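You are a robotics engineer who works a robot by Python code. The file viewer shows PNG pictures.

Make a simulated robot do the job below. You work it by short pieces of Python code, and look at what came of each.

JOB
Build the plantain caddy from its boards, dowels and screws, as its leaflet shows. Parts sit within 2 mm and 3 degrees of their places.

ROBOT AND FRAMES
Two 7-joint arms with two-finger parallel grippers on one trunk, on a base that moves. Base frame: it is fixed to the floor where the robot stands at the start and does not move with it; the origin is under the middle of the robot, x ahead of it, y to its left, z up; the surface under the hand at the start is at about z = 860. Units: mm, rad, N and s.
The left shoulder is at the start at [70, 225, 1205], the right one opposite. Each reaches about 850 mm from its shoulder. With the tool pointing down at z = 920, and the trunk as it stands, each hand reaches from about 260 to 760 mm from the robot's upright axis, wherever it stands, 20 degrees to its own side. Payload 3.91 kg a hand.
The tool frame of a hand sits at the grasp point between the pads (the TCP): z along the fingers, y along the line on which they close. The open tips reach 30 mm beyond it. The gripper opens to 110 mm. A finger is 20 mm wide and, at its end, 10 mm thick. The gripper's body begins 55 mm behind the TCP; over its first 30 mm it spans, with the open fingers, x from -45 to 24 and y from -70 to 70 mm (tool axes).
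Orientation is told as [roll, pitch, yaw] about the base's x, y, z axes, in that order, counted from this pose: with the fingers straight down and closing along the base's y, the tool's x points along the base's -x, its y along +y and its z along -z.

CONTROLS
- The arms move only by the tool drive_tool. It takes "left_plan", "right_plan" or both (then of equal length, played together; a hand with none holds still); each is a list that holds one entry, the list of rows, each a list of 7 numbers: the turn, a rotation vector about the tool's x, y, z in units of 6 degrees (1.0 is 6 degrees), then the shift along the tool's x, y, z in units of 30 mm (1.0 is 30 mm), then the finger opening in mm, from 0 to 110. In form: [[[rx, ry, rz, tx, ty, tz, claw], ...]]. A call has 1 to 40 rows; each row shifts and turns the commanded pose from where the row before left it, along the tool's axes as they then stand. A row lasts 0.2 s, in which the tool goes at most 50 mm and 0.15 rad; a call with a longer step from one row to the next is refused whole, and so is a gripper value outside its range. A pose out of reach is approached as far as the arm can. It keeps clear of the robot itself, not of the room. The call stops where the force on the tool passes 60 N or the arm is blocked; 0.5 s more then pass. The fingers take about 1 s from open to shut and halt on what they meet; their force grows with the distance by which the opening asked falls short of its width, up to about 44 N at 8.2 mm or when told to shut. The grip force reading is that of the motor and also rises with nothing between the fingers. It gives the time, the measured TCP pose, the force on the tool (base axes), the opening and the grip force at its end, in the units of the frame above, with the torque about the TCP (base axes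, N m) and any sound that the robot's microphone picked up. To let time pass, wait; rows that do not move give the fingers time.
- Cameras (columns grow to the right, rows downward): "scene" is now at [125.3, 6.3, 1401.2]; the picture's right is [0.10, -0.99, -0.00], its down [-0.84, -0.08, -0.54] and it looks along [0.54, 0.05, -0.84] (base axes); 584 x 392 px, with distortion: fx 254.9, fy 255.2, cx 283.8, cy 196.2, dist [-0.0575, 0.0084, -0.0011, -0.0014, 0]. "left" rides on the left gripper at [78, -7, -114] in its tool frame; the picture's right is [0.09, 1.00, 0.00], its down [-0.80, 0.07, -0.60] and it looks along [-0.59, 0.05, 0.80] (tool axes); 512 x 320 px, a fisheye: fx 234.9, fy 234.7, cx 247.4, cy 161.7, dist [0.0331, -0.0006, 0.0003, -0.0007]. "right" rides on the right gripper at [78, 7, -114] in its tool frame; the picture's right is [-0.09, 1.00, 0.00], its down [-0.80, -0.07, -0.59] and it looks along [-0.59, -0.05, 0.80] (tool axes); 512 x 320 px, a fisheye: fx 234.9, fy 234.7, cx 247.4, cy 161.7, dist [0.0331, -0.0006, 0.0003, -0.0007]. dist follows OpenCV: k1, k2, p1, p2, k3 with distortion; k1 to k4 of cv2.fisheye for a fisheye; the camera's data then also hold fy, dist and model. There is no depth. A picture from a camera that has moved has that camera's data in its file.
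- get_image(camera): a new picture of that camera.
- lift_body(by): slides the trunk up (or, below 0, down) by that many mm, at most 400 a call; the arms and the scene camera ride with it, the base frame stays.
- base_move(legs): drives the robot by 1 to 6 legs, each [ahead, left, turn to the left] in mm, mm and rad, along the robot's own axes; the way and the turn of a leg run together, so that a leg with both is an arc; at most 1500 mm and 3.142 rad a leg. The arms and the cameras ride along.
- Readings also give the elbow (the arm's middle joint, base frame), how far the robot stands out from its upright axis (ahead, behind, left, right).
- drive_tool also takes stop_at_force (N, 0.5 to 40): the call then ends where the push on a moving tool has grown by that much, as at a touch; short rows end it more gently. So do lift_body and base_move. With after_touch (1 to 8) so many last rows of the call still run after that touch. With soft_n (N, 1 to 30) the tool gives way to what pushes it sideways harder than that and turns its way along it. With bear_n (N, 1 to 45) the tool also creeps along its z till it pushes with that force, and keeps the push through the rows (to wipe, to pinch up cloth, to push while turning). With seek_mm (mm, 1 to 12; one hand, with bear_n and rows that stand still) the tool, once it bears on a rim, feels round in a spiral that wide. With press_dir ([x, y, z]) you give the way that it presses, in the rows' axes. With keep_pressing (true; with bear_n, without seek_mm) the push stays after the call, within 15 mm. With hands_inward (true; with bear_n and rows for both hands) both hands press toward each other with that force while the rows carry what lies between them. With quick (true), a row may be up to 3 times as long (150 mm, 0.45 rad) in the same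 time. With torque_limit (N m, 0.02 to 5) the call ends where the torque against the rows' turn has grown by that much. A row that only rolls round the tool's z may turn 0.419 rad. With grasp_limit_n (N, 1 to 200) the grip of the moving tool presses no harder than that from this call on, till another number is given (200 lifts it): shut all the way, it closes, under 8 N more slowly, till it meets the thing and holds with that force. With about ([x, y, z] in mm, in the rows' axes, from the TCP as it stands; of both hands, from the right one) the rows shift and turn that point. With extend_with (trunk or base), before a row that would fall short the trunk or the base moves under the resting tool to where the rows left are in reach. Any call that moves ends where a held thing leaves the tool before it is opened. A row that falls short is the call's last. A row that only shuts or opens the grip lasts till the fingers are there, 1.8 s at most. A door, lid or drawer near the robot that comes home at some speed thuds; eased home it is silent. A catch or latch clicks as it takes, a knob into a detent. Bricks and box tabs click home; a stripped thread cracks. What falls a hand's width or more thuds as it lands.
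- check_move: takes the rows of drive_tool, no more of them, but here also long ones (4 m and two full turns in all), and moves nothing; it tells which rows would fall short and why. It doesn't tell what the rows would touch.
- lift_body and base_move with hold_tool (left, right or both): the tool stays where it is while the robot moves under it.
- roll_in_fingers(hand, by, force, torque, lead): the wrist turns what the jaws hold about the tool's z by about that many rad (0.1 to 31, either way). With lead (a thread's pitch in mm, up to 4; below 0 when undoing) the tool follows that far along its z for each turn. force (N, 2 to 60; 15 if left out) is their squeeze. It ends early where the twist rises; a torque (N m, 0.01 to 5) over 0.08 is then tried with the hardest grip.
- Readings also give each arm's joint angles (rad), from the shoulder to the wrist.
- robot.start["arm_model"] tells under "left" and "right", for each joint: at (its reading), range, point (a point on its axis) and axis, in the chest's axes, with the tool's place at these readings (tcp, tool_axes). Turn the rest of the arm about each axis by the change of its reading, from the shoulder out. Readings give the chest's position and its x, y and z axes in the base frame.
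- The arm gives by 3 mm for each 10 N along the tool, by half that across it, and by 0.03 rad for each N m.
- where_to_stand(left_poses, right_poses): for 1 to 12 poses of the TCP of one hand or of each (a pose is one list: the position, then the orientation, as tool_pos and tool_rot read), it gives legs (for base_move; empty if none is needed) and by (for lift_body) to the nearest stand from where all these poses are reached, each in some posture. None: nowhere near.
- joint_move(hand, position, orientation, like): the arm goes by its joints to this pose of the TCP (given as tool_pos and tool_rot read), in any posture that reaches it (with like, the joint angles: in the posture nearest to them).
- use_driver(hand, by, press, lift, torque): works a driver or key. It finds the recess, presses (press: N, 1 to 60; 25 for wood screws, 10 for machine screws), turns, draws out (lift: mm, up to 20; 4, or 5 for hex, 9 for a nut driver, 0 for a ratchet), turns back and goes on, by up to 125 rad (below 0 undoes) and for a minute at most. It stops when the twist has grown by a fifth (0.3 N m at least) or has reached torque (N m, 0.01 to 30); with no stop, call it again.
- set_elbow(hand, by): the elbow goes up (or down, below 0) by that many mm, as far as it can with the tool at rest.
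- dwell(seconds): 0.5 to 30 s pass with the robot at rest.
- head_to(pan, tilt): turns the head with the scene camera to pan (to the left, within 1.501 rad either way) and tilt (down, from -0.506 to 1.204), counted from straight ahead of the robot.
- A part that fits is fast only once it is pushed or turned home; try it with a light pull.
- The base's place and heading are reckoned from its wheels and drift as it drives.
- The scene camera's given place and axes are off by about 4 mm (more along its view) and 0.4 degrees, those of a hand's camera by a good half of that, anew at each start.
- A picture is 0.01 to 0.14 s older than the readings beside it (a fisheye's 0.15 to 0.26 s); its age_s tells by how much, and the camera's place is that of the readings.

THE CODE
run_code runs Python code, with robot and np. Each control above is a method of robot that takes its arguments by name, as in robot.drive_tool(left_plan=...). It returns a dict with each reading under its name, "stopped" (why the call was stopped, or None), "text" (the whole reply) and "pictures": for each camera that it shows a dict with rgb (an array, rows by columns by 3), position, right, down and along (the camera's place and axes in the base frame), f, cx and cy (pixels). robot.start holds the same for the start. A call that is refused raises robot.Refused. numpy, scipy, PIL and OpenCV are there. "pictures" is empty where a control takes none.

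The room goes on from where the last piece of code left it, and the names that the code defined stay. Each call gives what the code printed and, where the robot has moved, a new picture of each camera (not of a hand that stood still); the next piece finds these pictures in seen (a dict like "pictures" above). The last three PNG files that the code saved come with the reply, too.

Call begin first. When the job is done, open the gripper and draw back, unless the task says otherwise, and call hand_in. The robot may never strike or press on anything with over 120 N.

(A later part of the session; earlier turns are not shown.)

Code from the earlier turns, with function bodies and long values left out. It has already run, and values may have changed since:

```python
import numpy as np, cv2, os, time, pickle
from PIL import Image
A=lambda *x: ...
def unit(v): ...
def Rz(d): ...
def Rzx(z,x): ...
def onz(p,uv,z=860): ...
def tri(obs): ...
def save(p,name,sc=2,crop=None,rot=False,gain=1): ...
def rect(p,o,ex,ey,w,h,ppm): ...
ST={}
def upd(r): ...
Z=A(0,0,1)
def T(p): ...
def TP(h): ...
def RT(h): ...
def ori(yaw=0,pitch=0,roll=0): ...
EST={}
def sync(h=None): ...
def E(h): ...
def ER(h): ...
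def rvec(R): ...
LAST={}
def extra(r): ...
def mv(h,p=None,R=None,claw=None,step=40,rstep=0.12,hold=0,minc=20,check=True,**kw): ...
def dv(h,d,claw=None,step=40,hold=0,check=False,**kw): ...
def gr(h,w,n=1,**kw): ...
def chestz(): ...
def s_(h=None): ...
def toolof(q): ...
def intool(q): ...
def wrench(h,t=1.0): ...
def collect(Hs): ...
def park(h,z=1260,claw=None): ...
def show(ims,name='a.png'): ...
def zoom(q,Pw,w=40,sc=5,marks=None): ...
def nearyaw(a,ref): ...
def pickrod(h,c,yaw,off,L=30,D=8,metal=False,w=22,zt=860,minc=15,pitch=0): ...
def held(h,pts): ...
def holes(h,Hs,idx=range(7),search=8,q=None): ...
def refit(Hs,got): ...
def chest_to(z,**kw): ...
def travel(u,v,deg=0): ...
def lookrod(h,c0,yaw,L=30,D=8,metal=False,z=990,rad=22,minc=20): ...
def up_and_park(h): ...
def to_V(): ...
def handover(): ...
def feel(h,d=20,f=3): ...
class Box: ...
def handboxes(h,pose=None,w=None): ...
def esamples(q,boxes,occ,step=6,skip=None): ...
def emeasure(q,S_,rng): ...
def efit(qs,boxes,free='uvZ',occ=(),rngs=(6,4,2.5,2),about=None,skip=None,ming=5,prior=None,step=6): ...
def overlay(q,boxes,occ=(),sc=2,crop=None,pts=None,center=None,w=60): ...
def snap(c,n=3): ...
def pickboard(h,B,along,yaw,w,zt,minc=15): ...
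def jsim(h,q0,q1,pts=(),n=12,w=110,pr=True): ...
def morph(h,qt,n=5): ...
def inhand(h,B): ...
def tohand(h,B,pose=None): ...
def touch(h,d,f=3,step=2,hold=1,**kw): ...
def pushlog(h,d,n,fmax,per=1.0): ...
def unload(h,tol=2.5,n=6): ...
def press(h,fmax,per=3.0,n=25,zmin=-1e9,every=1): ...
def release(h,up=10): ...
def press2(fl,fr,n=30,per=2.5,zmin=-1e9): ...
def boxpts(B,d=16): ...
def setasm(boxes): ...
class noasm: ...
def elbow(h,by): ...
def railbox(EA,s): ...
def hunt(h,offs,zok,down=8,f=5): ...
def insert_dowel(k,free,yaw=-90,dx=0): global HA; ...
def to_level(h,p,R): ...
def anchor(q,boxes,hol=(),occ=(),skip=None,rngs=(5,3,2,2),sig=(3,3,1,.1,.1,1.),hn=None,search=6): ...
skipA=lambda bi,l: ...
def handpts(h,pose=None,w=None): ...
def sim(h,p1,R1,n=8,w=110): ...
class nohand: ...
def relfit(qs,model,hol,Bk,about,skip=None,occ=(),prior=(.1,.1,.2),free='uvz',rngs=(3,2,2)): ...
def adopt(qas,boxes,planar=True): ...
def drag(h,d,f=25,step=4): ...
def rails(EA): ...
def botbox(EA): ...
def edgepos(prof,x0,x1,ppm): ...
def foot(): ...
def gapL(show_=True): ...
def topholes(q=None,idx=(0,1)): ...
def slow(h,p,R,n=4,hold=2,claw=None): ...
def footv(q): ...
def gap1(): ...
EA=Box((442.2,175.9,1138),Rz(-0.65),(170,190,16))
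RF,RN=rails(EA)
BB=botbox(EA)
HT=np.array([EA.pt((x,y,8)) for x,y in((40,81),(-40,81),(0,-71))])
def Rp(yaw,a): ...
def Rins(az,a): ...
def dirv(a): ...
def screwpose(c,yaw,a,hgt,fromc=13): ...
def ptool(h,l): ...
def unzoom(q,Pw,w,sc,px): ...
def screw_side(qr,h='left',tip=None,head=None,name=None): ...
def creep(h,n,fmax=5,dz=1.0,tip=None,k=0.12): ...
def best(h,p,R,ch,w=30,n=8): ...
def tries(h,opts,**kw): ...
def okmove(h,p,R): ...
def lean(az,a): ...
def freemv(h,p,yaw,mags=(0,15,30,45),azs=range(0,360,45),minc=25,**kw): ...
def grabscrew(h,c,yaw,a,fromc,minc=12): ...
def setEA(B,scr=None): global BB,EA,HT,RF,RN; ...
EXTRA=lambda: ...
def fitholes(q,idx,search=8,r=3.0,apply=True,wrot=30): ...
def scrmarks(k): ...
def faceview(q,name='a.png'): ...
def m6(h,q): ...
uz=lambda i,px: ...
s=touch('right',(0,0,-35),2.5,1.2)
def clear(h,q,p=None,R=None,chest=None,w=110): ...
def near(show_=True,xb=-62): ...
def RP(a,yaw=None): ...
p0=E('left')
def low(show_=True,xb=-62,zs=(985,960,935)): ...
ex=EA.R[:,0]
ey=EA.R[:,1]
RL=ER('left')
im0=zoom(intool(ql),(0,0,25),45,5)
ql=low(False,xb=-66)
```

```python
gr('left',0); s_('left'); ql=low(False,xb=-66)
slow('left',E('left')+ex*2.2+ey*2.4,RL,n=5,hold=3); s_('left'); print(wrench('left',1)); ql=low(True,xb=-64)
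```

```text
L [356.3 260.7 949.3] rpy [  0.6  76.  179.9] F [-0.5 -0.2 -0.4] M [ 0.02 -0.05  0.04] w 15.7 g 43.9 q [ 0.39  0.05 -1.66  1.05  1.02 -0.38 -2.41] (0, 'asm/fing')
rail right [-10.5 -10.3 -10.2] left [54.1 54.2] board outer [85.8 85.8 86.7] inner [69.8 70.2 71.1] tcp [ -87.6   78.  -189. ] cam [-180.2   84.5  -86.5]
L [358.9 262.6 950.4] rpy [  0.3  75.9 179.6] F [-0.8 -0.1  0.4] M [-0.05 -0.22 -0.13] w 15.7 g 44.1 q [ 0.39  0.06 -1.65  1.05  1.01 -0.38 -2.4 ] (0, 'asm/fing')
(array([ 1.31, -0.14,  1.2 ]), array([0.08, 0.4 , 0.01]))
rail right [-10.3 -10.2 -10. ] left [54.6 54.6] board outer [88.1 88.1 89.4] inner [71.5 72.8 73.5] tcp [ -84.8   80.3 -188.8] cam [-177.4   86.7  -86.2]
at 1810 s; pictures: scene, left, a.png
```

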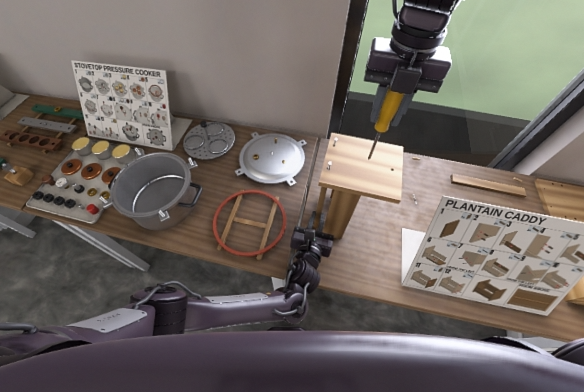

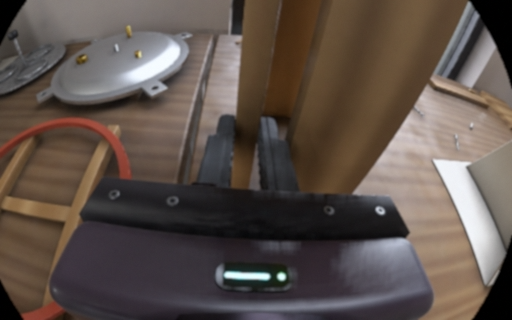

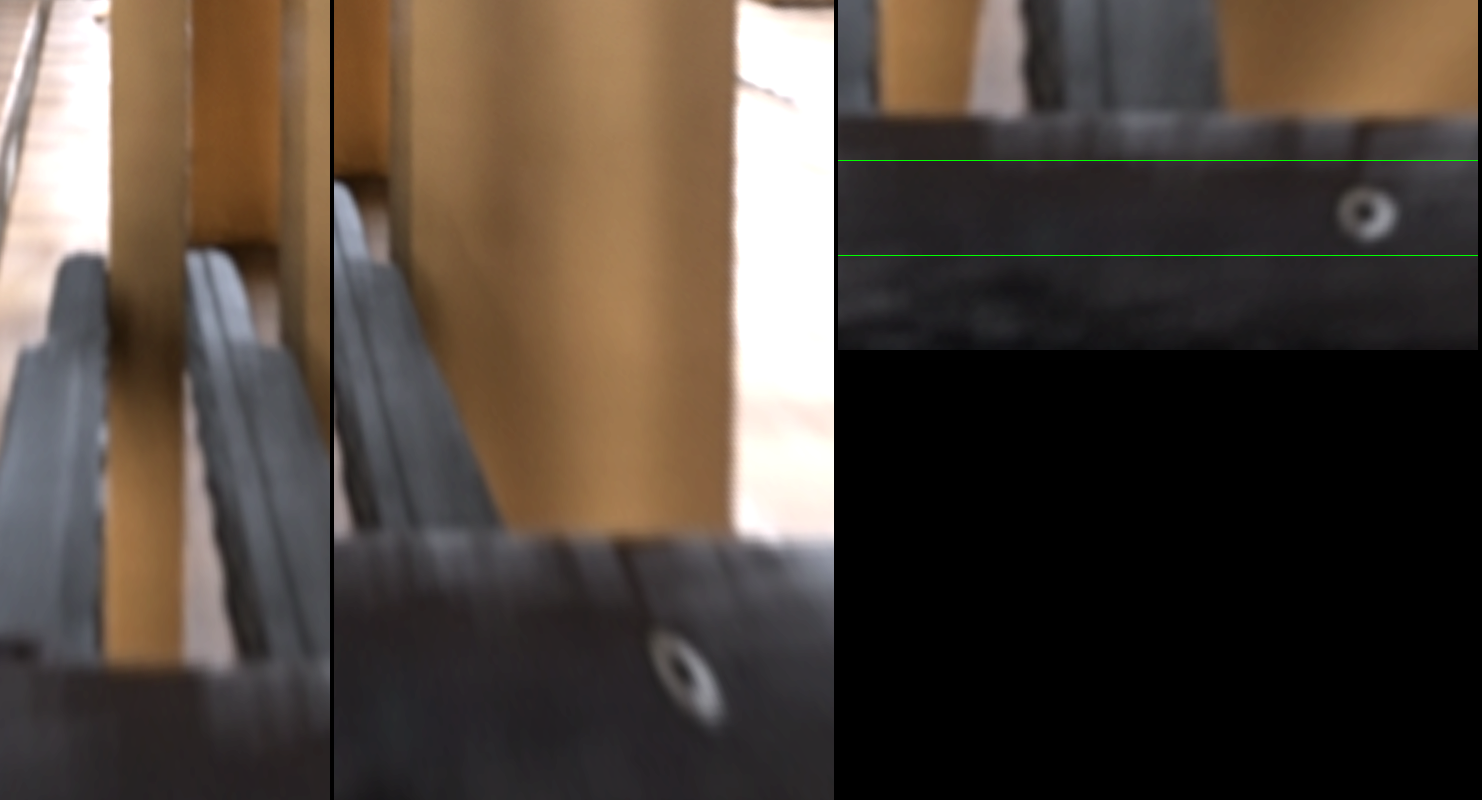

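```python
gr('left',19.5,4); s_('left'); low(False,xb=-64)
slow('left',E('left')-ex*12,RL,n=6,hold=1); slow('left',E('left')-ex*30,RL,n=8,hold=3); ql=low(True,xb=-64)
```

```text
L [358.4 262.2 950.4] rpy [  0.1  75.9 179.4] F [-0.1  1.1 -0.3] M [-0.01  0.    0.02] w 19.4 g 0.0 q [ 0.39  0.06 -1.65  1.05  1.02 -0.38 -2.41] (0, 'asm/fing')
rail right [-9.8 -9.6 -9.4] left [54.9 54.9] board outer [88.2 88.3 90.6] inner [71.7 70.7 73.2] tcp [ -85.6   80.  -188.5] cam [-178.    86.4  -85.8]
rail right [-9.7 -9.4 -9.1] left [55.1 55.2] board outer [88.1 88.1 93.6] inner [72.8 70.1 73. ] tcp [-126.9   80.7 -187.8] cam [-219.4   86.9  -85.2]
at 1815 s; pictures: scene, left, a.png
```

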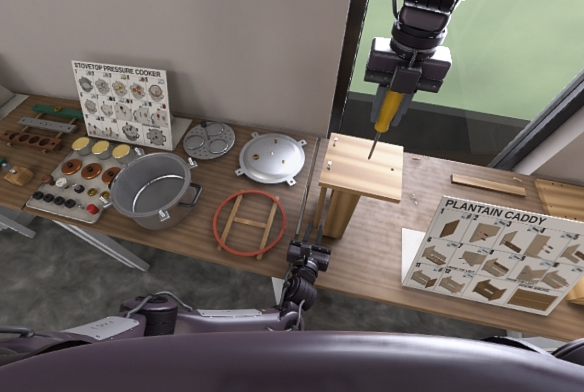

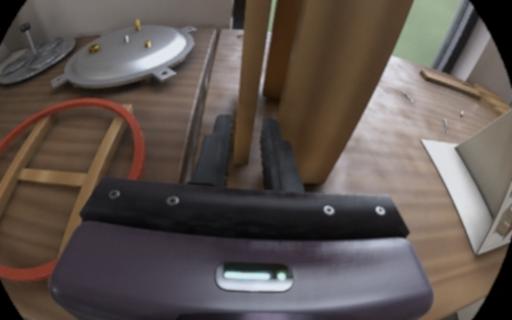

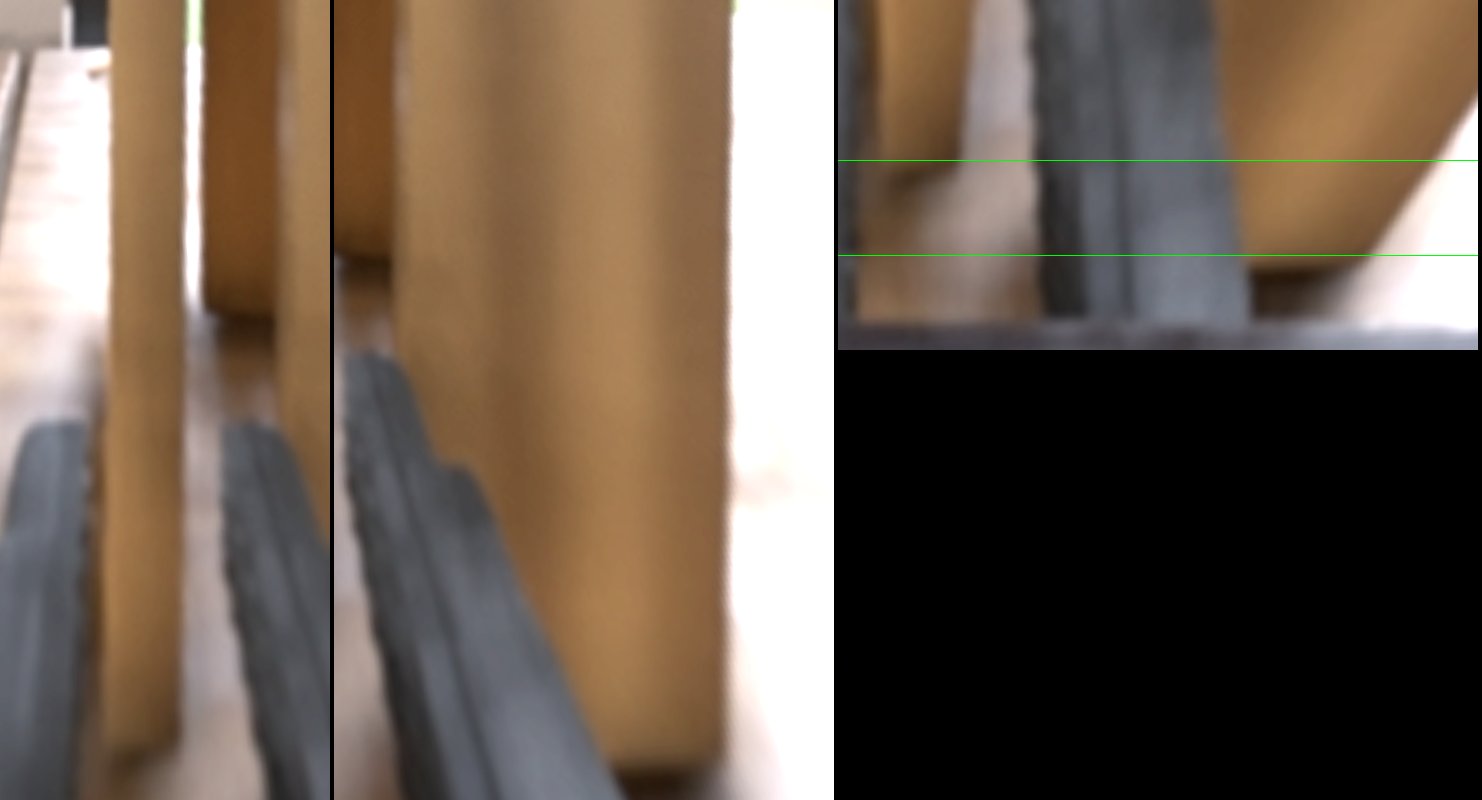

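```python
mv('left',(316,263,1100),RP(0),step=15,hold=3,minc=5); s_('left'); near(xb=-62)
ql=snap('left',5)
ims=[]
for k,x in((1,-40),(0,40)):
    im=rect(ql,EA.pt((x,101,45)),-ey,(0,0,-1),40,45,10)
    for z in(8,32): cv2.line(im,(0,(45-z)*10),(60,(45-z)*10),(0,255,0),1)
    ims.append(im)
show(ims,'b.png')
```

```text
L [ 317.5  265.1 1100.3] rpy [ 84.3  89.8 -96.6] F [-0.3 -0.6 -0.4] M [-0.04  0.01 -0.01] w 19.4 g 0.2 q [ 0.4   0.23 -1.68  1.59  1.3  -0.3  -2.81] (20, 'asm/fing')
corner 97.3 outer [86.9 87.1 87.4] inner [70.4 70.8 70.8] tcp [-127.6   79.4  -38.1] cam y 86.2
at 1818 s; pictures: scene, left, a.png, b.png
```

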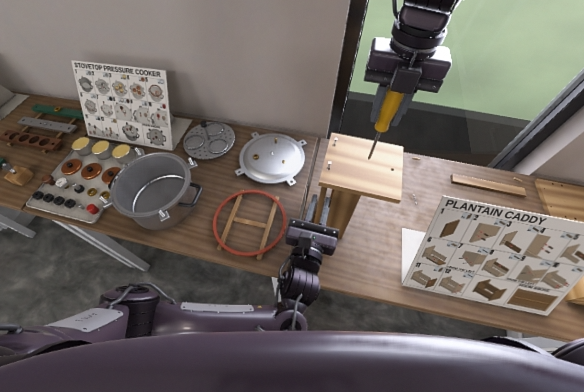

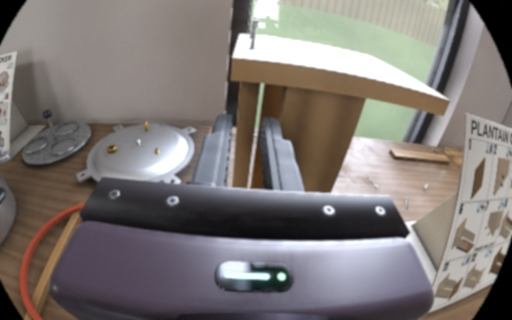

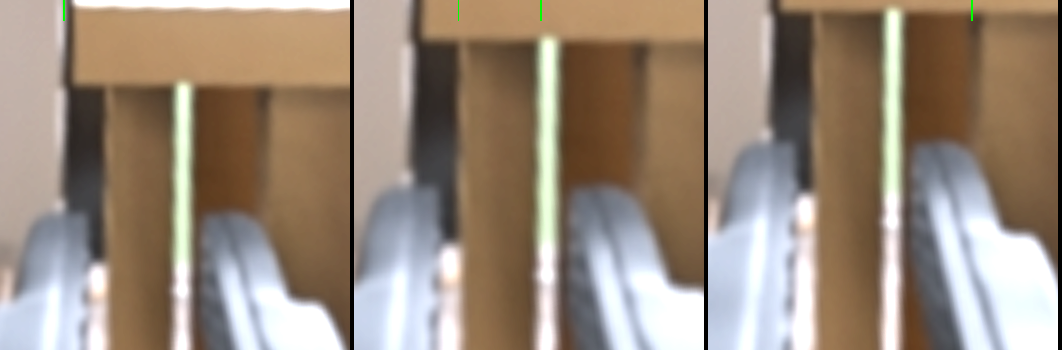

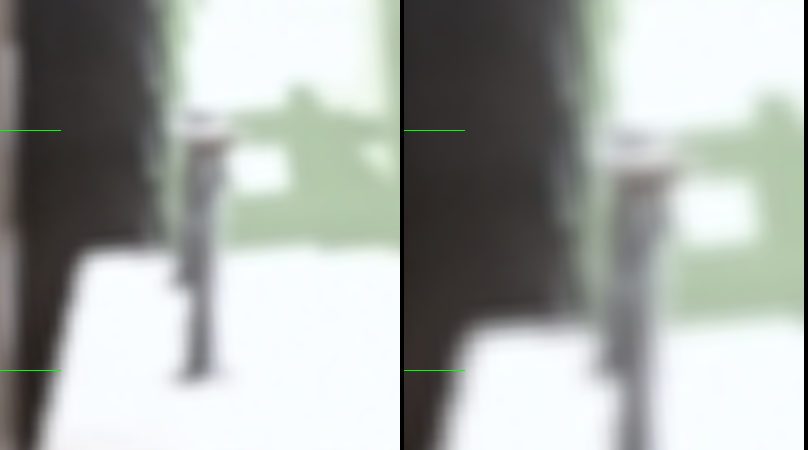

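```python
mv('left',(305,250,1190),RP(18),claw=0,minc=10); s_('left')
RPr=RP(18); TIPL=A(-10,0,30); pc=EA.pt((-52,45,8))
mv('left',pc+A(0,0,12)-RPr@TIPL,RPr,step=15,hold=3,minc=3); s_('left')
s=touch('left',(0,0,-16),2.5,1); print(bool(s),(TP('left')+RT('left')@TIPL).round(1))
press('left',16,per=1.0); s_('left')
ql=snap('left',4); Image.fromarray(overlay(ql,[EA],sc=3,pts=np.r_[HT,HT[:2]+A(0,0,24)],crop=(100,0,450,190))).save('a.png')
```

```text
Traceback (most recent call last):
  File "code193", line 1, in <module>
    mv('left',(305,250,1190),RP(18),claw=0,minc=10); s_('left')
    ~~^^^^^^^^^^^^^^^^^^^^^^^^^^^^^^^^^^^^^^^^^^^^^
Abort: reach: left hand would fall short: row 3 (row 3: joint 5, 7 at its end (1 is at the shoulder); short by 31.0 mm and 0.105 rad; another posture of the arm reaches the last pose; with extend_with the robot looks for a place from which the rows are in reach)
at 1818 s; pictures: scene
```

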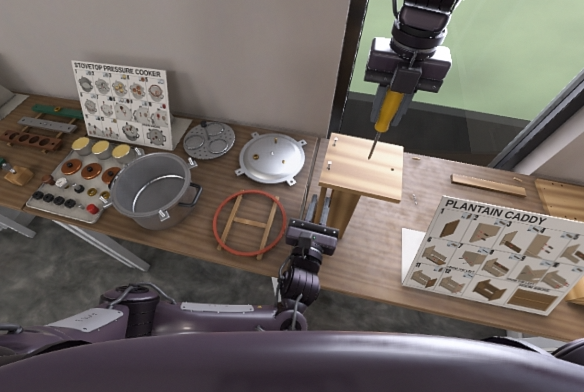

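```python
RPr=Rins(-35,18); TIPL=A(-10,0,30); pc=EA.pt((-62,38,8))
mv('left',(300,290,1120),Rins(-25,10),claw=0,minc=10); mv('left',(305,275,1195),RPr,minc=10); s_('left')
mv('left',pc+A(0,0,12)-RPr@TIPL,RPr,step=15,hold=3,minc=3); s_('left')
s=touch('left',(0,0,-16),2.5,1); print(bool(s),(TP('left')+RT('left')@TIPL).round(1))
press('left',16,per=1.0); s_('left')
ql=snap('left',4); Image.fromarray(overlay(ql,[EA],sc=3,pts=np.r_[HT,HT[:2]+A(0,0,24)],crop=(60,0,410,190))).save('a.png')
```

```text
L [ 304.4  277.4 1195.1] rpy [  0.6  72.1 145.5] F [ 0.3 -0.1 -0.4] M [0.04 0.03 0.02] w 0.1 g 33.9 q [ 0.88  0.79 -1.58  2.2   0.19 -0.56 -2.2 ] (41, 'asm/fing')
L [ 360.2  231.9 1174.3] rpy [  0.5  72.1 145.5] F [ 0.2 -1.  -0.4] M [-0.03 -0.02  0.  ] w 0.1 g 33.9 q [ 0.9   0.55 -1.55  1.95  0.14 -0.56 -2.16] (14, 'asm/fing')
True [ 382.8  219.6 1145.2]
1163.7 [1. 1. 3.]; 1163.7 [-0.  1.  4.]; 1163.3 [0. 0. 5.]; 1164.3 [0. 1. 8.]; 1164.2 [-0.  1.  8.]; 1164.2 [ 1. -0. 10.]; 1164.1 [-0. -1. 12.]; 1164.0 [ 1.  0. 15.]; 1163.9 [-0.  0. 17.]; 
L [ 362.1  232.7 1163.9] rpy [  1.1  73.7 146.2] F [-0.1  0.4 16.6] M [-0.25 -0.36  0.03] w 0.1 g 34.2 q [ 0.87  0.55 -1.58  1.91  0.21 -0.5  -2.2 ] (2, 'asm/fing')
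at 1834 s; pictures: scene, left, a.png
```

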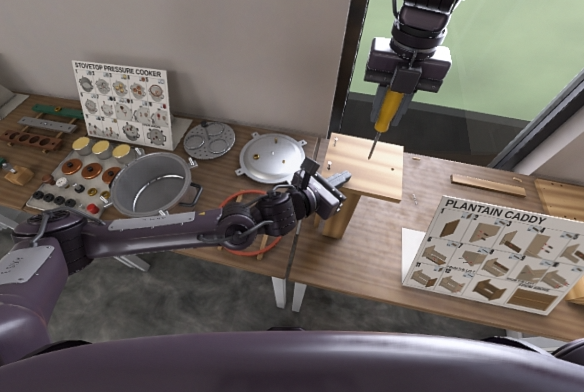

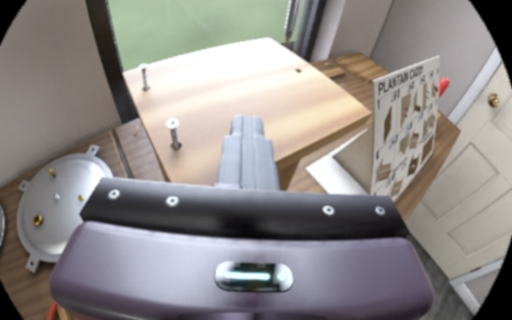

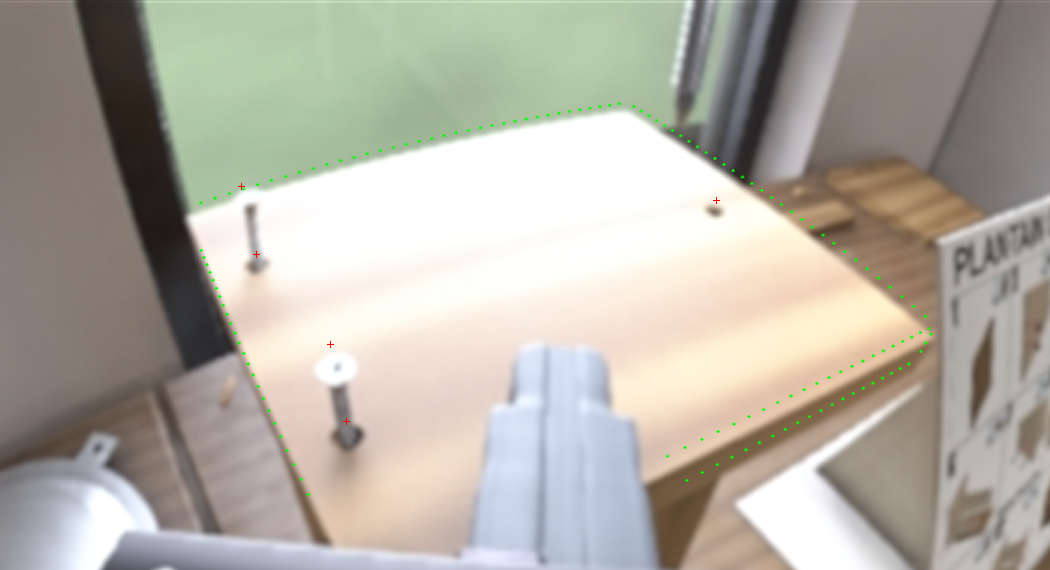

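```python
def snapm(h,n=4):
    o=EST[h]; sync(h)
    try: return snap(h,n)
    finally: EST[h]=o
DTIP=A(0,0,136.3)
RD=ori(150)
mv('right',HT[0]+A(-5,-12,24+22)-RD@DTIP,RD,hold=4,minc=10); s_('right')
qr=snap('right',4); ql=snapm('left')
mk=lambda k:[HT[k],HT[k]+A(0,0,24)]
show([zoom(qr,HT[0]+A(0,0,24),22,8,mk(0)+[ptool('right',DTIP)]),zoom(qr,HT[1]+A(0,0,24),22,8,mk(1)),zoom(ql,HT[0]+A(0,0,24),35,5,mk(0)+[ptool('right',DTIP)]),zoom(ql,HT[1]+A(0,0,12),25,7,mk(1))])
```

```text
R [ 477.8  249.5 1328.9] rpy [  0.2   0.2 150. ] F [-0.   0.2 -0.4] M [ 0.04 -0.   -0.04] w 26.3 g 44.4 q [ 2.24  0.19 -2.31  1.2  -1.29  0.81  0.09] (21, 'asm/driver')
at 1836 s; pictures: scene, right, a.png
```

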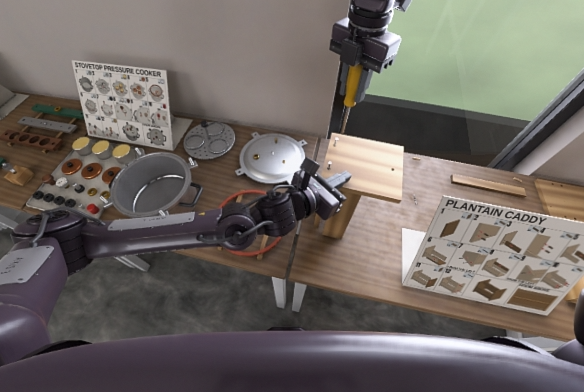

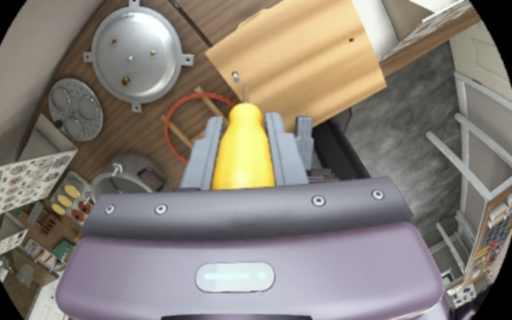

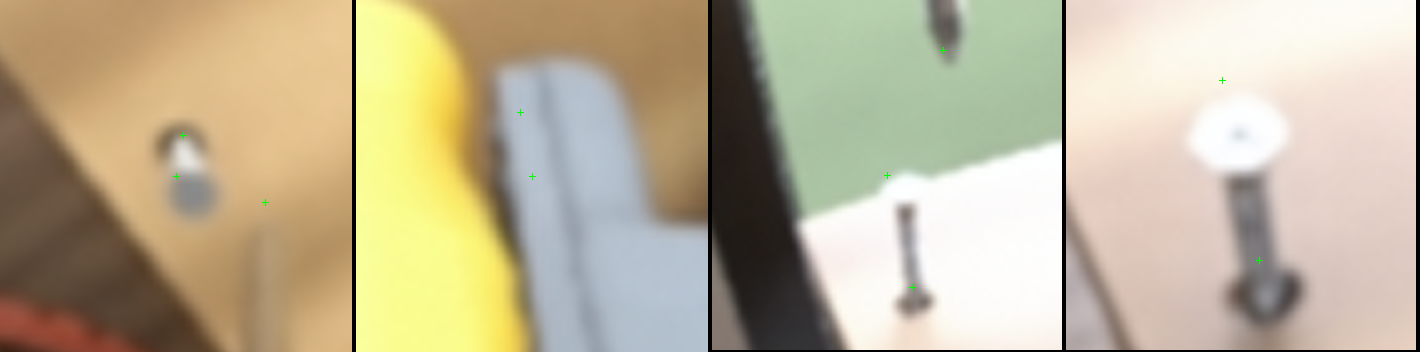

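```python
pC=HT[0]+A(-15,-30,24+2)-RD@DTIP; obs=[]; ims=[]
mv('right',pC+A(0,0,18),RD,minc=8); mv('right',pC,RD,minc=8)
ql0=snapm('left',1); dview=unit(A(*(pC-ql0['position'])[:2],0)); el=np.cross(dview,Z)
for yaw in(30,90,150,210,270,150):
    mv('right',pC,ori(yaw),hold=4,rstep=.14,minc=8); ql=snapm('left',4)
    for k in('position','right','down','along'): ql[k]=ql0[k]
    p,R=toolof(snap('right',1)); o=A(pC[0],pC[1],pC[2]-136.3)
    im=rect(ql,o-el*12+Z*32,el,-Z,24,40,10); ims.append(im); obs.append((yaw,p-pC,R,im))
show(ims)
```

```text
at 1856 s; pictures: scene, right, a.png
```

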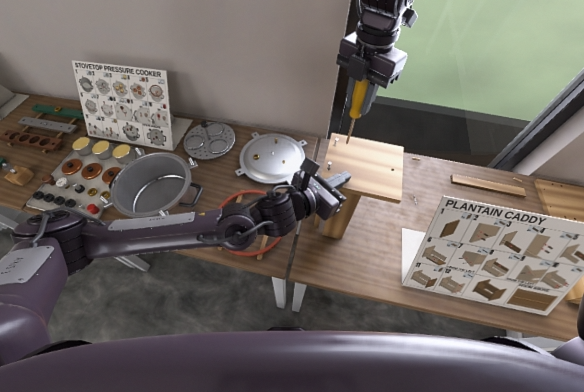

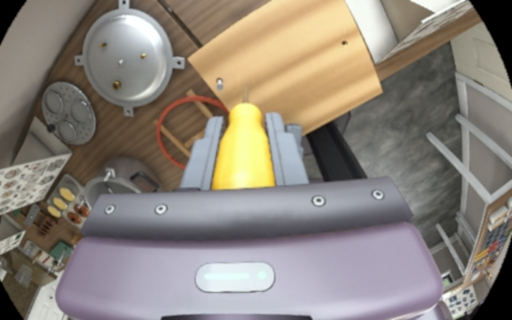

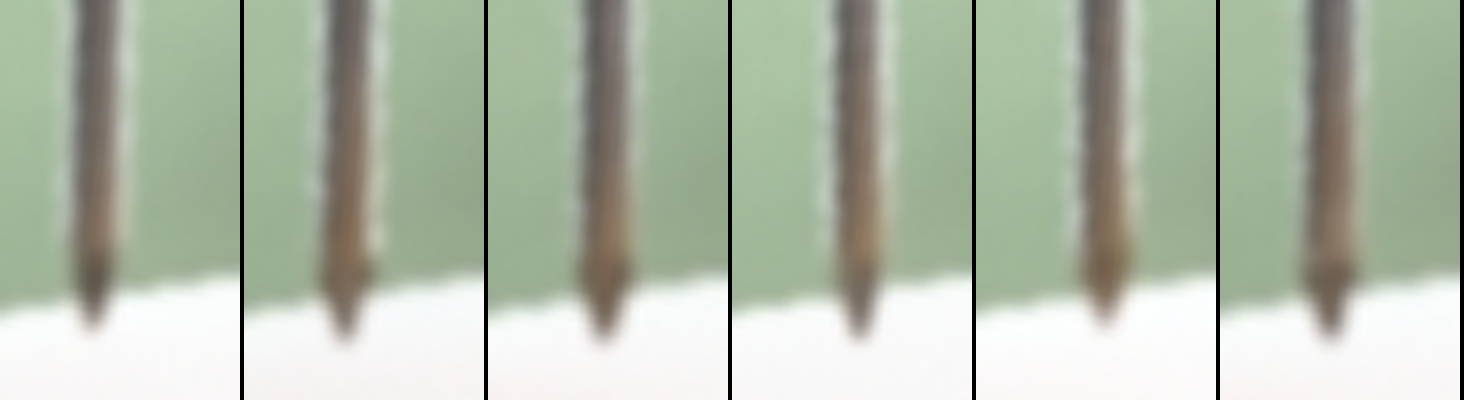

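```python
xs=(A(93,102,116,128,130,111)-120)/10
M_=np.array([[el@o[2][:,0],el@o[2][:,1],1] for o in obs]); rhs=xs-A([el@(o[1]+o[2][:,2]*136.3) for o in obs])
sol=np.linalg.lstsq(M_,rhs,rcond=None)[0]; print('with poses',sol,(M_@sol-rhs).round(2)); sol2=np.linalg.lstsq(M_,xs,rcond=None)[0]; print('raw',sol2,(M_@sol2-xs).round(2))
DTIP=A(sol2[0],sol2[1],136.3)
qr=snap('right',4); ql=snapm('left')
show([zoom(qr,HT[0]+A(0,0,24),22,8,mk(0)),zoom(intool(qr),DTIP,22,8,[DTIP]),zoom(ql,HT[0]+A(0,0,24),25,7,mk(0))])
```

```text
with poses [-1.83 -0.06 -0.06] [ 0.13 -0.27  0.7  -0.14  0.   -0.43]
raw [-1.75  0.53 -0.72] [ 0.32 -0.41 -0.16  0.14 -0.23  0.34]
at 1856 s; pictures: a.png
```

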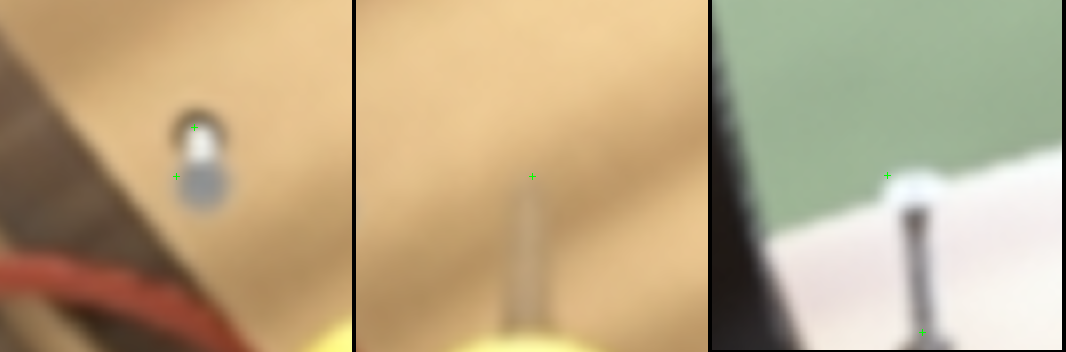

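```python
DTIP=A(-1.8,0.2,136.3)
mv('right',HT[1]+A(30,-45,60)-ori(110)@DTIP,ori(110),hold=4,minc=8)
qr=snap('right',5); ql=snapm('left',5)
C0=[HT[k]+A(0,0,12) for k in(0,1)]
show([zoom(qr,C0[0],16,10),zoom(qr,C0[1],16,10),zoom(ql,C0[0],20,8),zoom(ql,C0[1],25,7)])
```

```text
at 1858 s; pictures: scene, right, a.png
```

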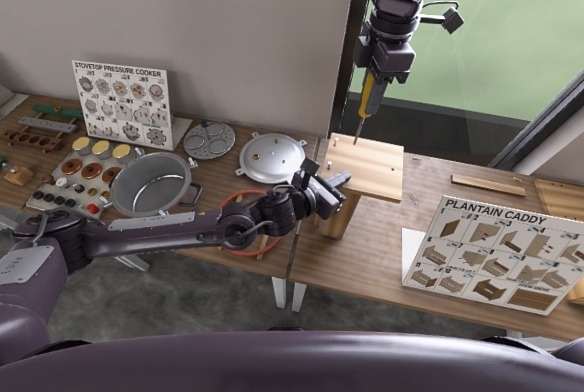

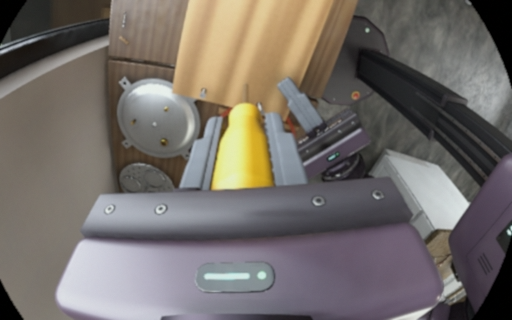

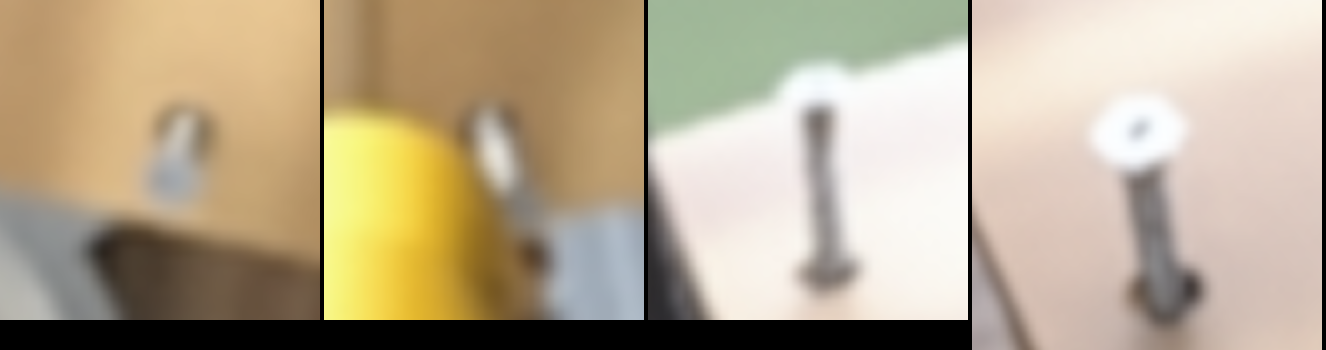

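```python
def shifted(q,X,uv):
    o=dict(q); Y=onz(q,uv,X[2])[0]; o['position']=q['position']+(X-Y); return o,(Y-X).round(1)
res={}
for k,(rb,rh,lb,lh,wl,sl) in {0:((185,133),(172,179),(828-648,271),(818-648,84),20,8),1:((489-324,133),(516-324,203),(1164-972,293),(1139-972,130),25,7)}.items():
    a,da=shifted(qr,HT[k],unzoom(qr,C0[k],16,10,rb)); b,db=shifted(ql,HT[k],unzoom(ql,C0[k],wl,sl,lb))
    X,e=tri([(a,unzoom(qr,C0[k],16,10,rh)),(b,unzoom(ql,C0[k],wl,sl,lh))]); print(k,'hole offs',da,db,'head-hole',(X-HT[k]).round(1),e); res[k]=X-HT[k]
```

```text
0 hole offs [-1.5  0.1  0. ] [-4.9  1.3  0. ] head-hole [-1.9 -3.  24.5] [0.09, 0.14]
1 hole offs [-1.5  0.6  0. ] [-4.   1.7  0. ] head-hole [-2.5 -0.4 23.7] [0.12, 0.25]
at 1858 s; pictures: none, as the robot has not moved
```

```python
setEA(EA.moved((-1.3,0.3,0))); RD=ori(200); HD=HT[0]+A(-1.9,-3.0,24.3)
mv('right',HD+A(0,0,30)-RD@DTIP,RD,minc=8); mv('right',HD+A(0,0,5)-RD@DTIP,RD,step=8,hold=4,minc=-5); s_()
def aim(HD):
    qr=snap('right',4); ql=snapm('left',4); d=unit(A(*(HD-ql['position'])[:2],0)); el=np.cross(d,Z)
    im=rect(ql,HD-el*15+Z*25,el,-Z,30,55,8)
    pt=qr['tool'][0]+qr['tool'][1]@DTIP; print('tip by pose',(pt-HD).round(1))
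    show([zoom(qr,HD,16,12,[A(pt[0],pt[1],HD[2])]),im]); return el
print(aim(HD))
```

```text
L [ 361.2  233.8 1162.4] rpy [  1.3  73.7 146.2] F [ 1.2  0.2 15.6] M [-0.25 -0.36  0.03] w 0.1 g 33.5 q [ 0.87  0.55 -1.58  1.92  0.21 -0.5  -2.2 ] (2, 'asm/fing')
R [ 483.4  259.  1312.6] rpy [   0.1    0.2 -160.1] F [0.1 0.6 0.5] M [0.01 0.02 0.  ] w 26.3 g 44.2 q [ 2.25  0.14 -2.41  1.22 -1.14  0.86 -0.67] (3, 'asm/driver')
tip by pose [ 0.5 -0.8  5.8]
[-0.17 -0.99  0.  ]
at 1863 s; pictures: scene, right, a.png
```

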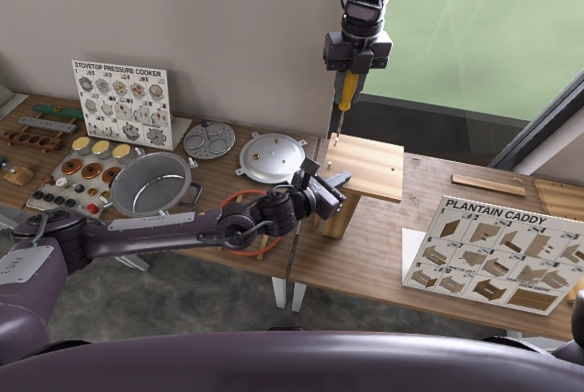

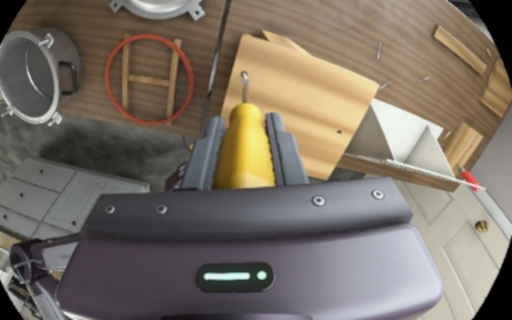

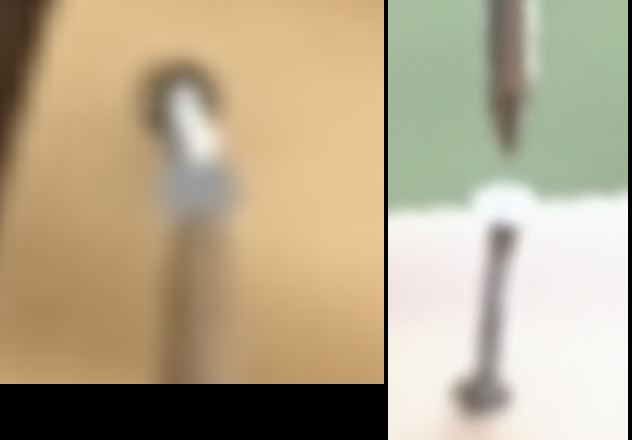

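```python
def drv(by,press=25,lift=4,torque=None):
    kw={} if torque is None else dict(torque=torque)
    t0=ST['clock'] if 'clock' in ST else 0
    r=upd(robot.use_driver(hand='right',by=by,press=press,lift=lift,**kw)); sync('right'); LAST['r']=r
    print(extra(r)); print('tip',(TP('right')+RT('right')@DTIP).round(1),'lean %.1f'%np.degrees(np.arccos(-RT('right')[2,2]))); s_(); return r
r=drv(13); print([k for k in r.keys()])
aim(HD)
```

```text
turned: 12.968
tip [ 482.6  260.6 1162.3] lean 1.0
L [ 361.1  233.9 1162.5] rpy [  1.2  73.7 146.1] F [ 0.2 -0.1 16.2] M [-0.24 -0.33  0.02] w 0.1 g 33.9 q [ 0.87  0.55 -1.58  1.91  0.21 -0.5  -2.2 ] (3, 'asm/fing')
R [ 482.   260.1 1298.6] rpy [ -0.3   1.  172.7] F [0.2 1.1 0.1] M [ 0.16 -0.07  0.02] w 26.3 g 44.0 q [ 2.04  0.26 -2.02  1.12 -1.47  0.53 -0.38] (-1, 'asm/driver')
['stopped', 'text', 'clock', 'left_tool_pos', 'left_tool_rot', 'left_force', 'left_moment', 'left_gripper_width', 'left_grasp_force', 'left_joint angles', 'left_elbow', 'right_tool_pos', 'right_tool_rot', 'right_force', 'right_moment', 'right_gripper_width', 'right_grasp_force', 'right_joint angles', 'right_elbow', 'trunk travel left (down, up)', 'robot x, y, heading', 'stands out', 'chest position', 'chest axes', 'head pan, tilt', 'turned', 'pictures']
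tip by pose [ 1.6  1.8 -7.6]
at 1923 s; pictures: scene, right, a.png
```

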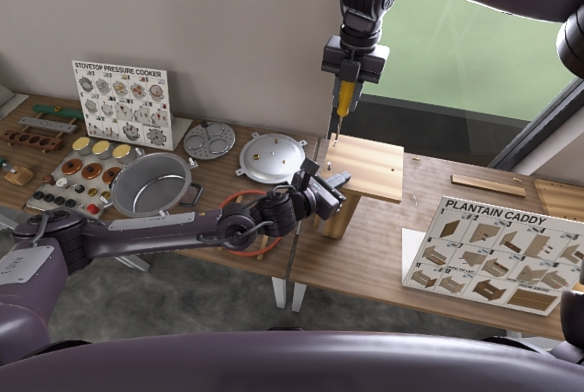

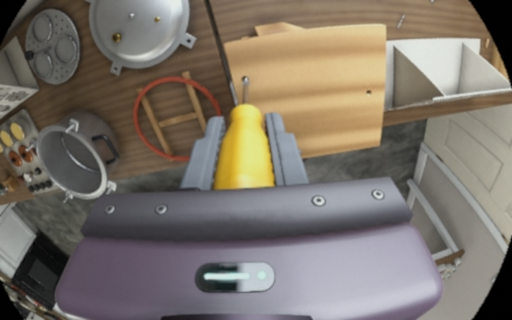

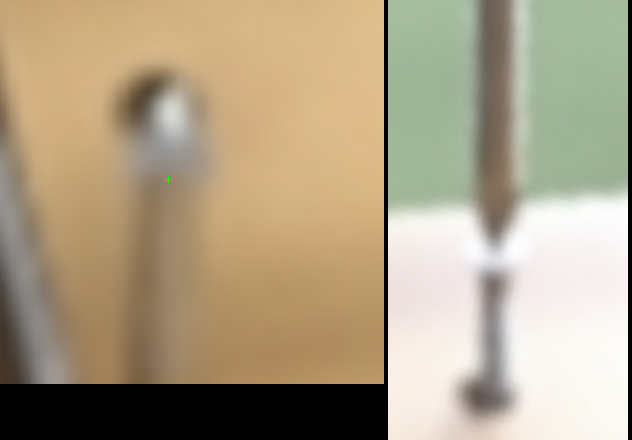

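```python
dv('right',(0,0,8),step=3); dv('right',(0,0,22),step=10)
HD=HT[1]+A(-2.5,-0.4,23.7)
mv('right',HD+A(0,0,25)-RD@DTIP,RD,minc=8); mv('right',HD+A(0,0,5)-RD@DTIP,RD,step=8,hold=4,minc=-5); s_('right'); print(aim(HD))
save(snapm('left'),'b.png',3,crop=(100,0,400,190))
```

```text
R [ 402.1  263.4 1310.3] rpy [   0.2   -0.1 -160.3] F [ 0.2 -0.1 -0.9] M [0.01 0.01 0.  ] w 26.3 g 43.8 q [ 2.28  0.32 -2.16  1.57 -1.25  0.67 -0.49] (3, 'asm/driver')
tip by pose [-0.5 -0.7  4.4]
[-0.25 -0.97  0.  ]
at 1928 s; pictures: scene, right, a.png, b.png
```

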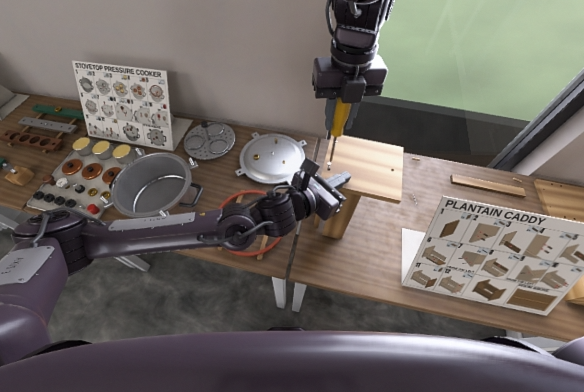

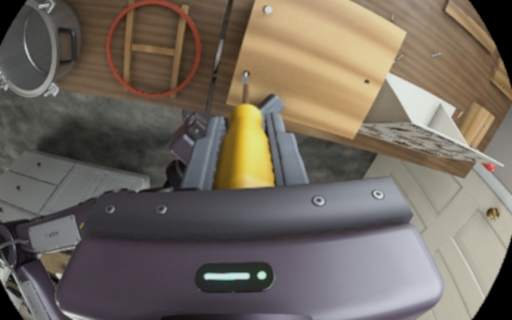

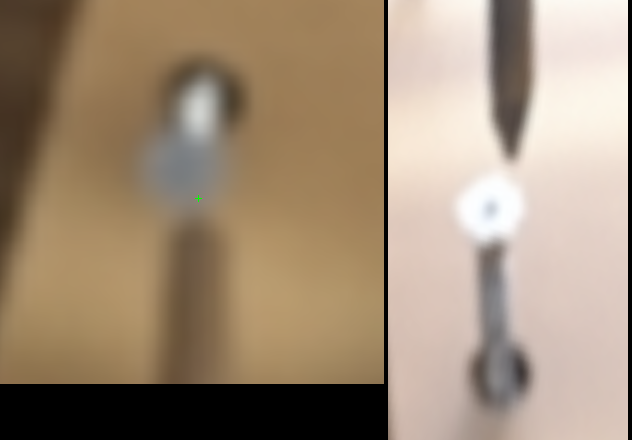

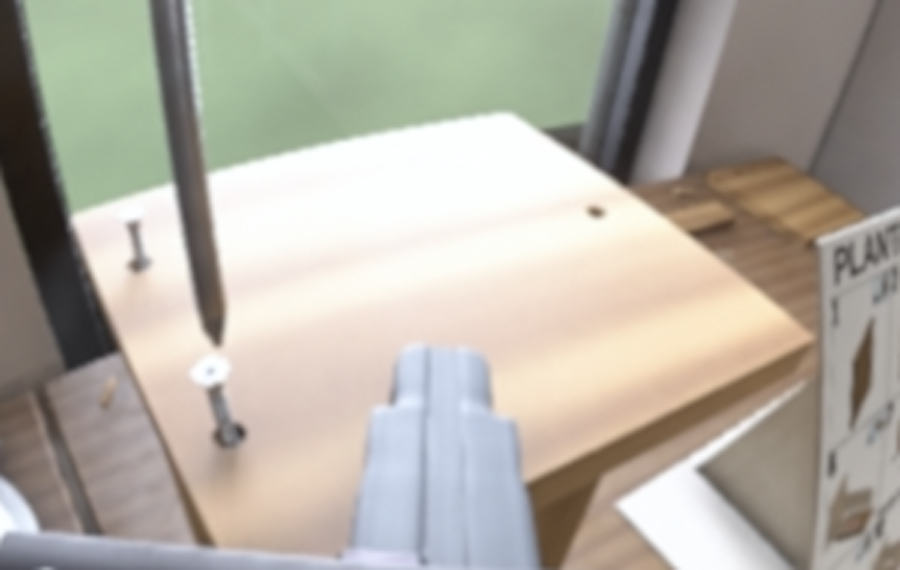

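```python
slow('right',E('right')+A(2.1,2.0,0),RD,n=2,hold=3); HD=HD+A(1.8,1.4,0)
r=drv(13); aim(HD)
```

```text
turned: 12.968
tip [ 402.4  260.9 1162. ] lean 1.2
L [ 361.2  233.4 1164.2] rpy [  1.1  73.7 146.1] F [-0.1 -0.2 15.4] M [-0.21 -0.38 -0.04] w 0.1 g 34.3 q [ 0.87  0.55 -1.58  1.91  0.21 -0.5  -2.2 ] (3, 'asm/fing')
R [ 402.   259.8 1298.3] rpy [  -0.2    1.2 -124.3] F [ 0.8  1.7 -0.3] M [ 0.14 -0.1   0.  ] w 26.3 g 43.7 q [ 2.18  0.4  -2.04  1.58 -1.33  0.55 -1.15] (1, 'asm/driver')
tip by pose [-0.2 -2.7 -8.1]
at 1988 s; pictures: scene, right, a.png
```

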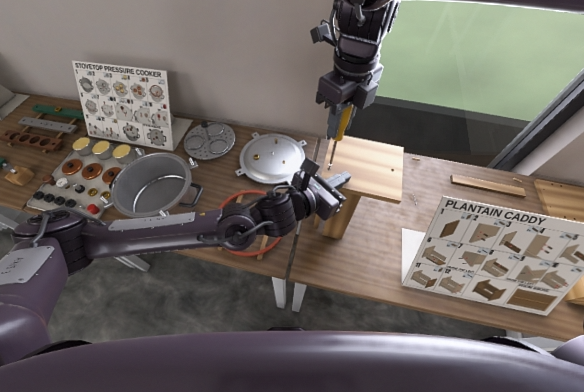

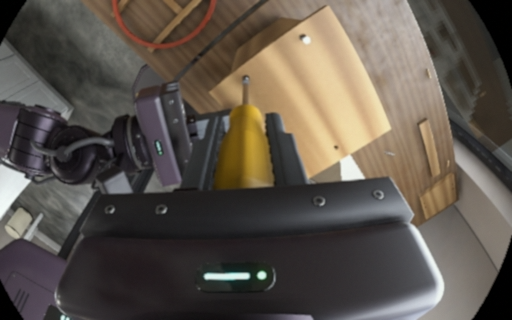

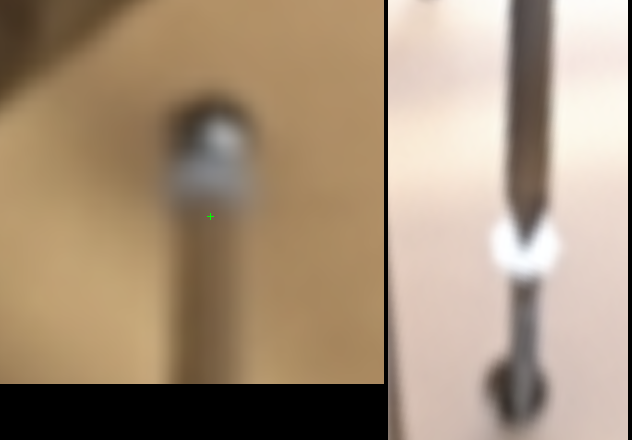

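```python
r=drv(60); print(r['text'][-300:]); aim(HD)
```

```text
turned: 17.925
tip [ 402.3  262.1 1159.9] lean 0.6
L [ 360.8  233.1 1164.2] rpy [  1.1  73.6 146. ] F [-0.1  0.  15.1] M [-0.21 -0.29  0.02] w 0.1 g 33.6 q [ 0.87  0.55 -1.58  1.91  0.22 -0.5  -2.2 ] (2, 'asm/fing')
R [ 402.2  261.5 1296.2] rpy [ 0.1  0.6 39.2] F [-0.2  0.6 -0.1] M [0.01 0.04 0.  ] w 26.3 g 43.9 q [ 2.07  0.4  -1.9   1.52 -1.48  0.47  2.21] (-2, 'asm/driver')
travel left (down, up): [-935.0, 5.0]
robot x, y, heading: [-183.2, 185.4, 0.531]
stands out: [570.0, 265.0, 424.0, 399.0]
chest position: [-178.6, 187.9, 1440.2]
chest axes: [[0.8621, 0.5068, -0.0027], [-0.5068, 0.8621, -0.0003], [0.0021, 0.0016, 1.0]]
head pan, tilt: [-0.002, 0.998]
turned: 17.925
tip by pose [-0.  -2.5 -9.4]
at 2037 s; pictures: scene, right, a.png
```

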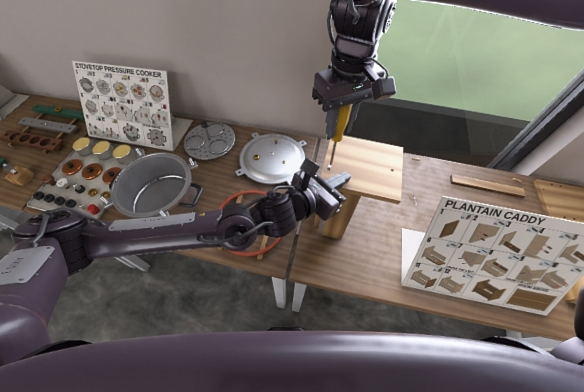

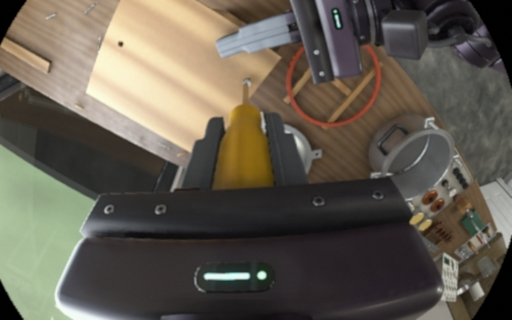

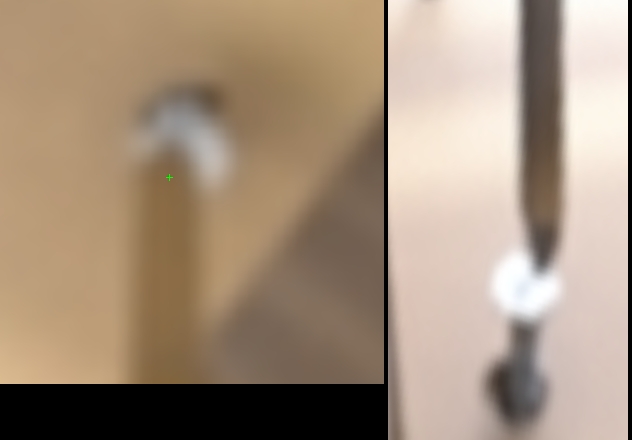

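```python
def reaim(xy,zhead,yaw=None):
    sync('right'); R=RT('right'); y0=np.degrees(np.arctan2(-R[1,0],-R[0,0]))%360
    if y0>340: y0-=360
    t=ptool('right',DTIP); slow('right',E('right')+A(0,0,max(0,zhead+5-t[2])),ER('right'),n=2,hold=1)
    R=ori(y0 if yaw is None else yaw); mv('right',A(xy[0],xy[1],zhead+5)-R@DTIP,R,step=5,rstep=.14,hold=3,check=False)
def headz(k,x=None):
    ql=snapm('left',4); X=HT[k]; d=unit(A(*(X-ql['position'])[:2],0)); el=np.cross(d,Z)
    return rect(ql,X-el*15+Z*35,el,-Z,30,50,8)
SN=(402.4,261.2); SF=(482.6,260.4)
ims=[]
for i,zh in enumerate((1158.7,1154)):
    reaim(SN,zh); r=drv(60); ims.append(headz(1))
    if r['stopped'] or 'twist' in r['text']: break
show(ims)
```

```text
turned: 14.382
tip [ 401.   260.6 1157.2] lean 0.7
L [ 360.8  233.1 1164.2] rpy [  1.1  73.6 146.1] F [ 0.2  0.7 16. ] M [-0.27 -0.3  -0.01] w 0.1 g 34.3 q [ 0.87  0.55 -1.58  1.91  0.21 -0.5  -2.2 ] (3, 'asm/fing')
R [ 400.5  260.7 1293.5] rpy [-0.2  0.6 36.7] F [ 0.  -0.3 -0.9] M [-0.01 -0.03 -0.02] w 26.3 g 43.4 q [ 2.06  0.4  -1.9   1.52 -1.48  0.46  2.26] (-2, 'asm/driver')
turned: 14.382
tip [ 401.   259.5 1153.3] lean 0.5
L [ 360.7  233.1 1164.2] rpy [  1.1  73.6 145.9] F [-0.3  1.  15.8] M [-0.23 -0.33  0.03] w 0.1 g 34.6 q [ 0.87  0.55 -1.58  1.91  0.22 -0.5  -2.21] (4, 'asm/fing')
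R [ 400.1  259.4 1289.6] rpy [-0.3  0.4 34.2] F [-0.3  0.5 -0.4] M [-0.02  0.01 -0.01] w 26.3 g 43.1 q [ 2.04  0.41 -1.89  1.53 -1.48  0.43  2.31] (-2, 'asm/driver')
at 2140 s; pictures: scene, right, a.png
```

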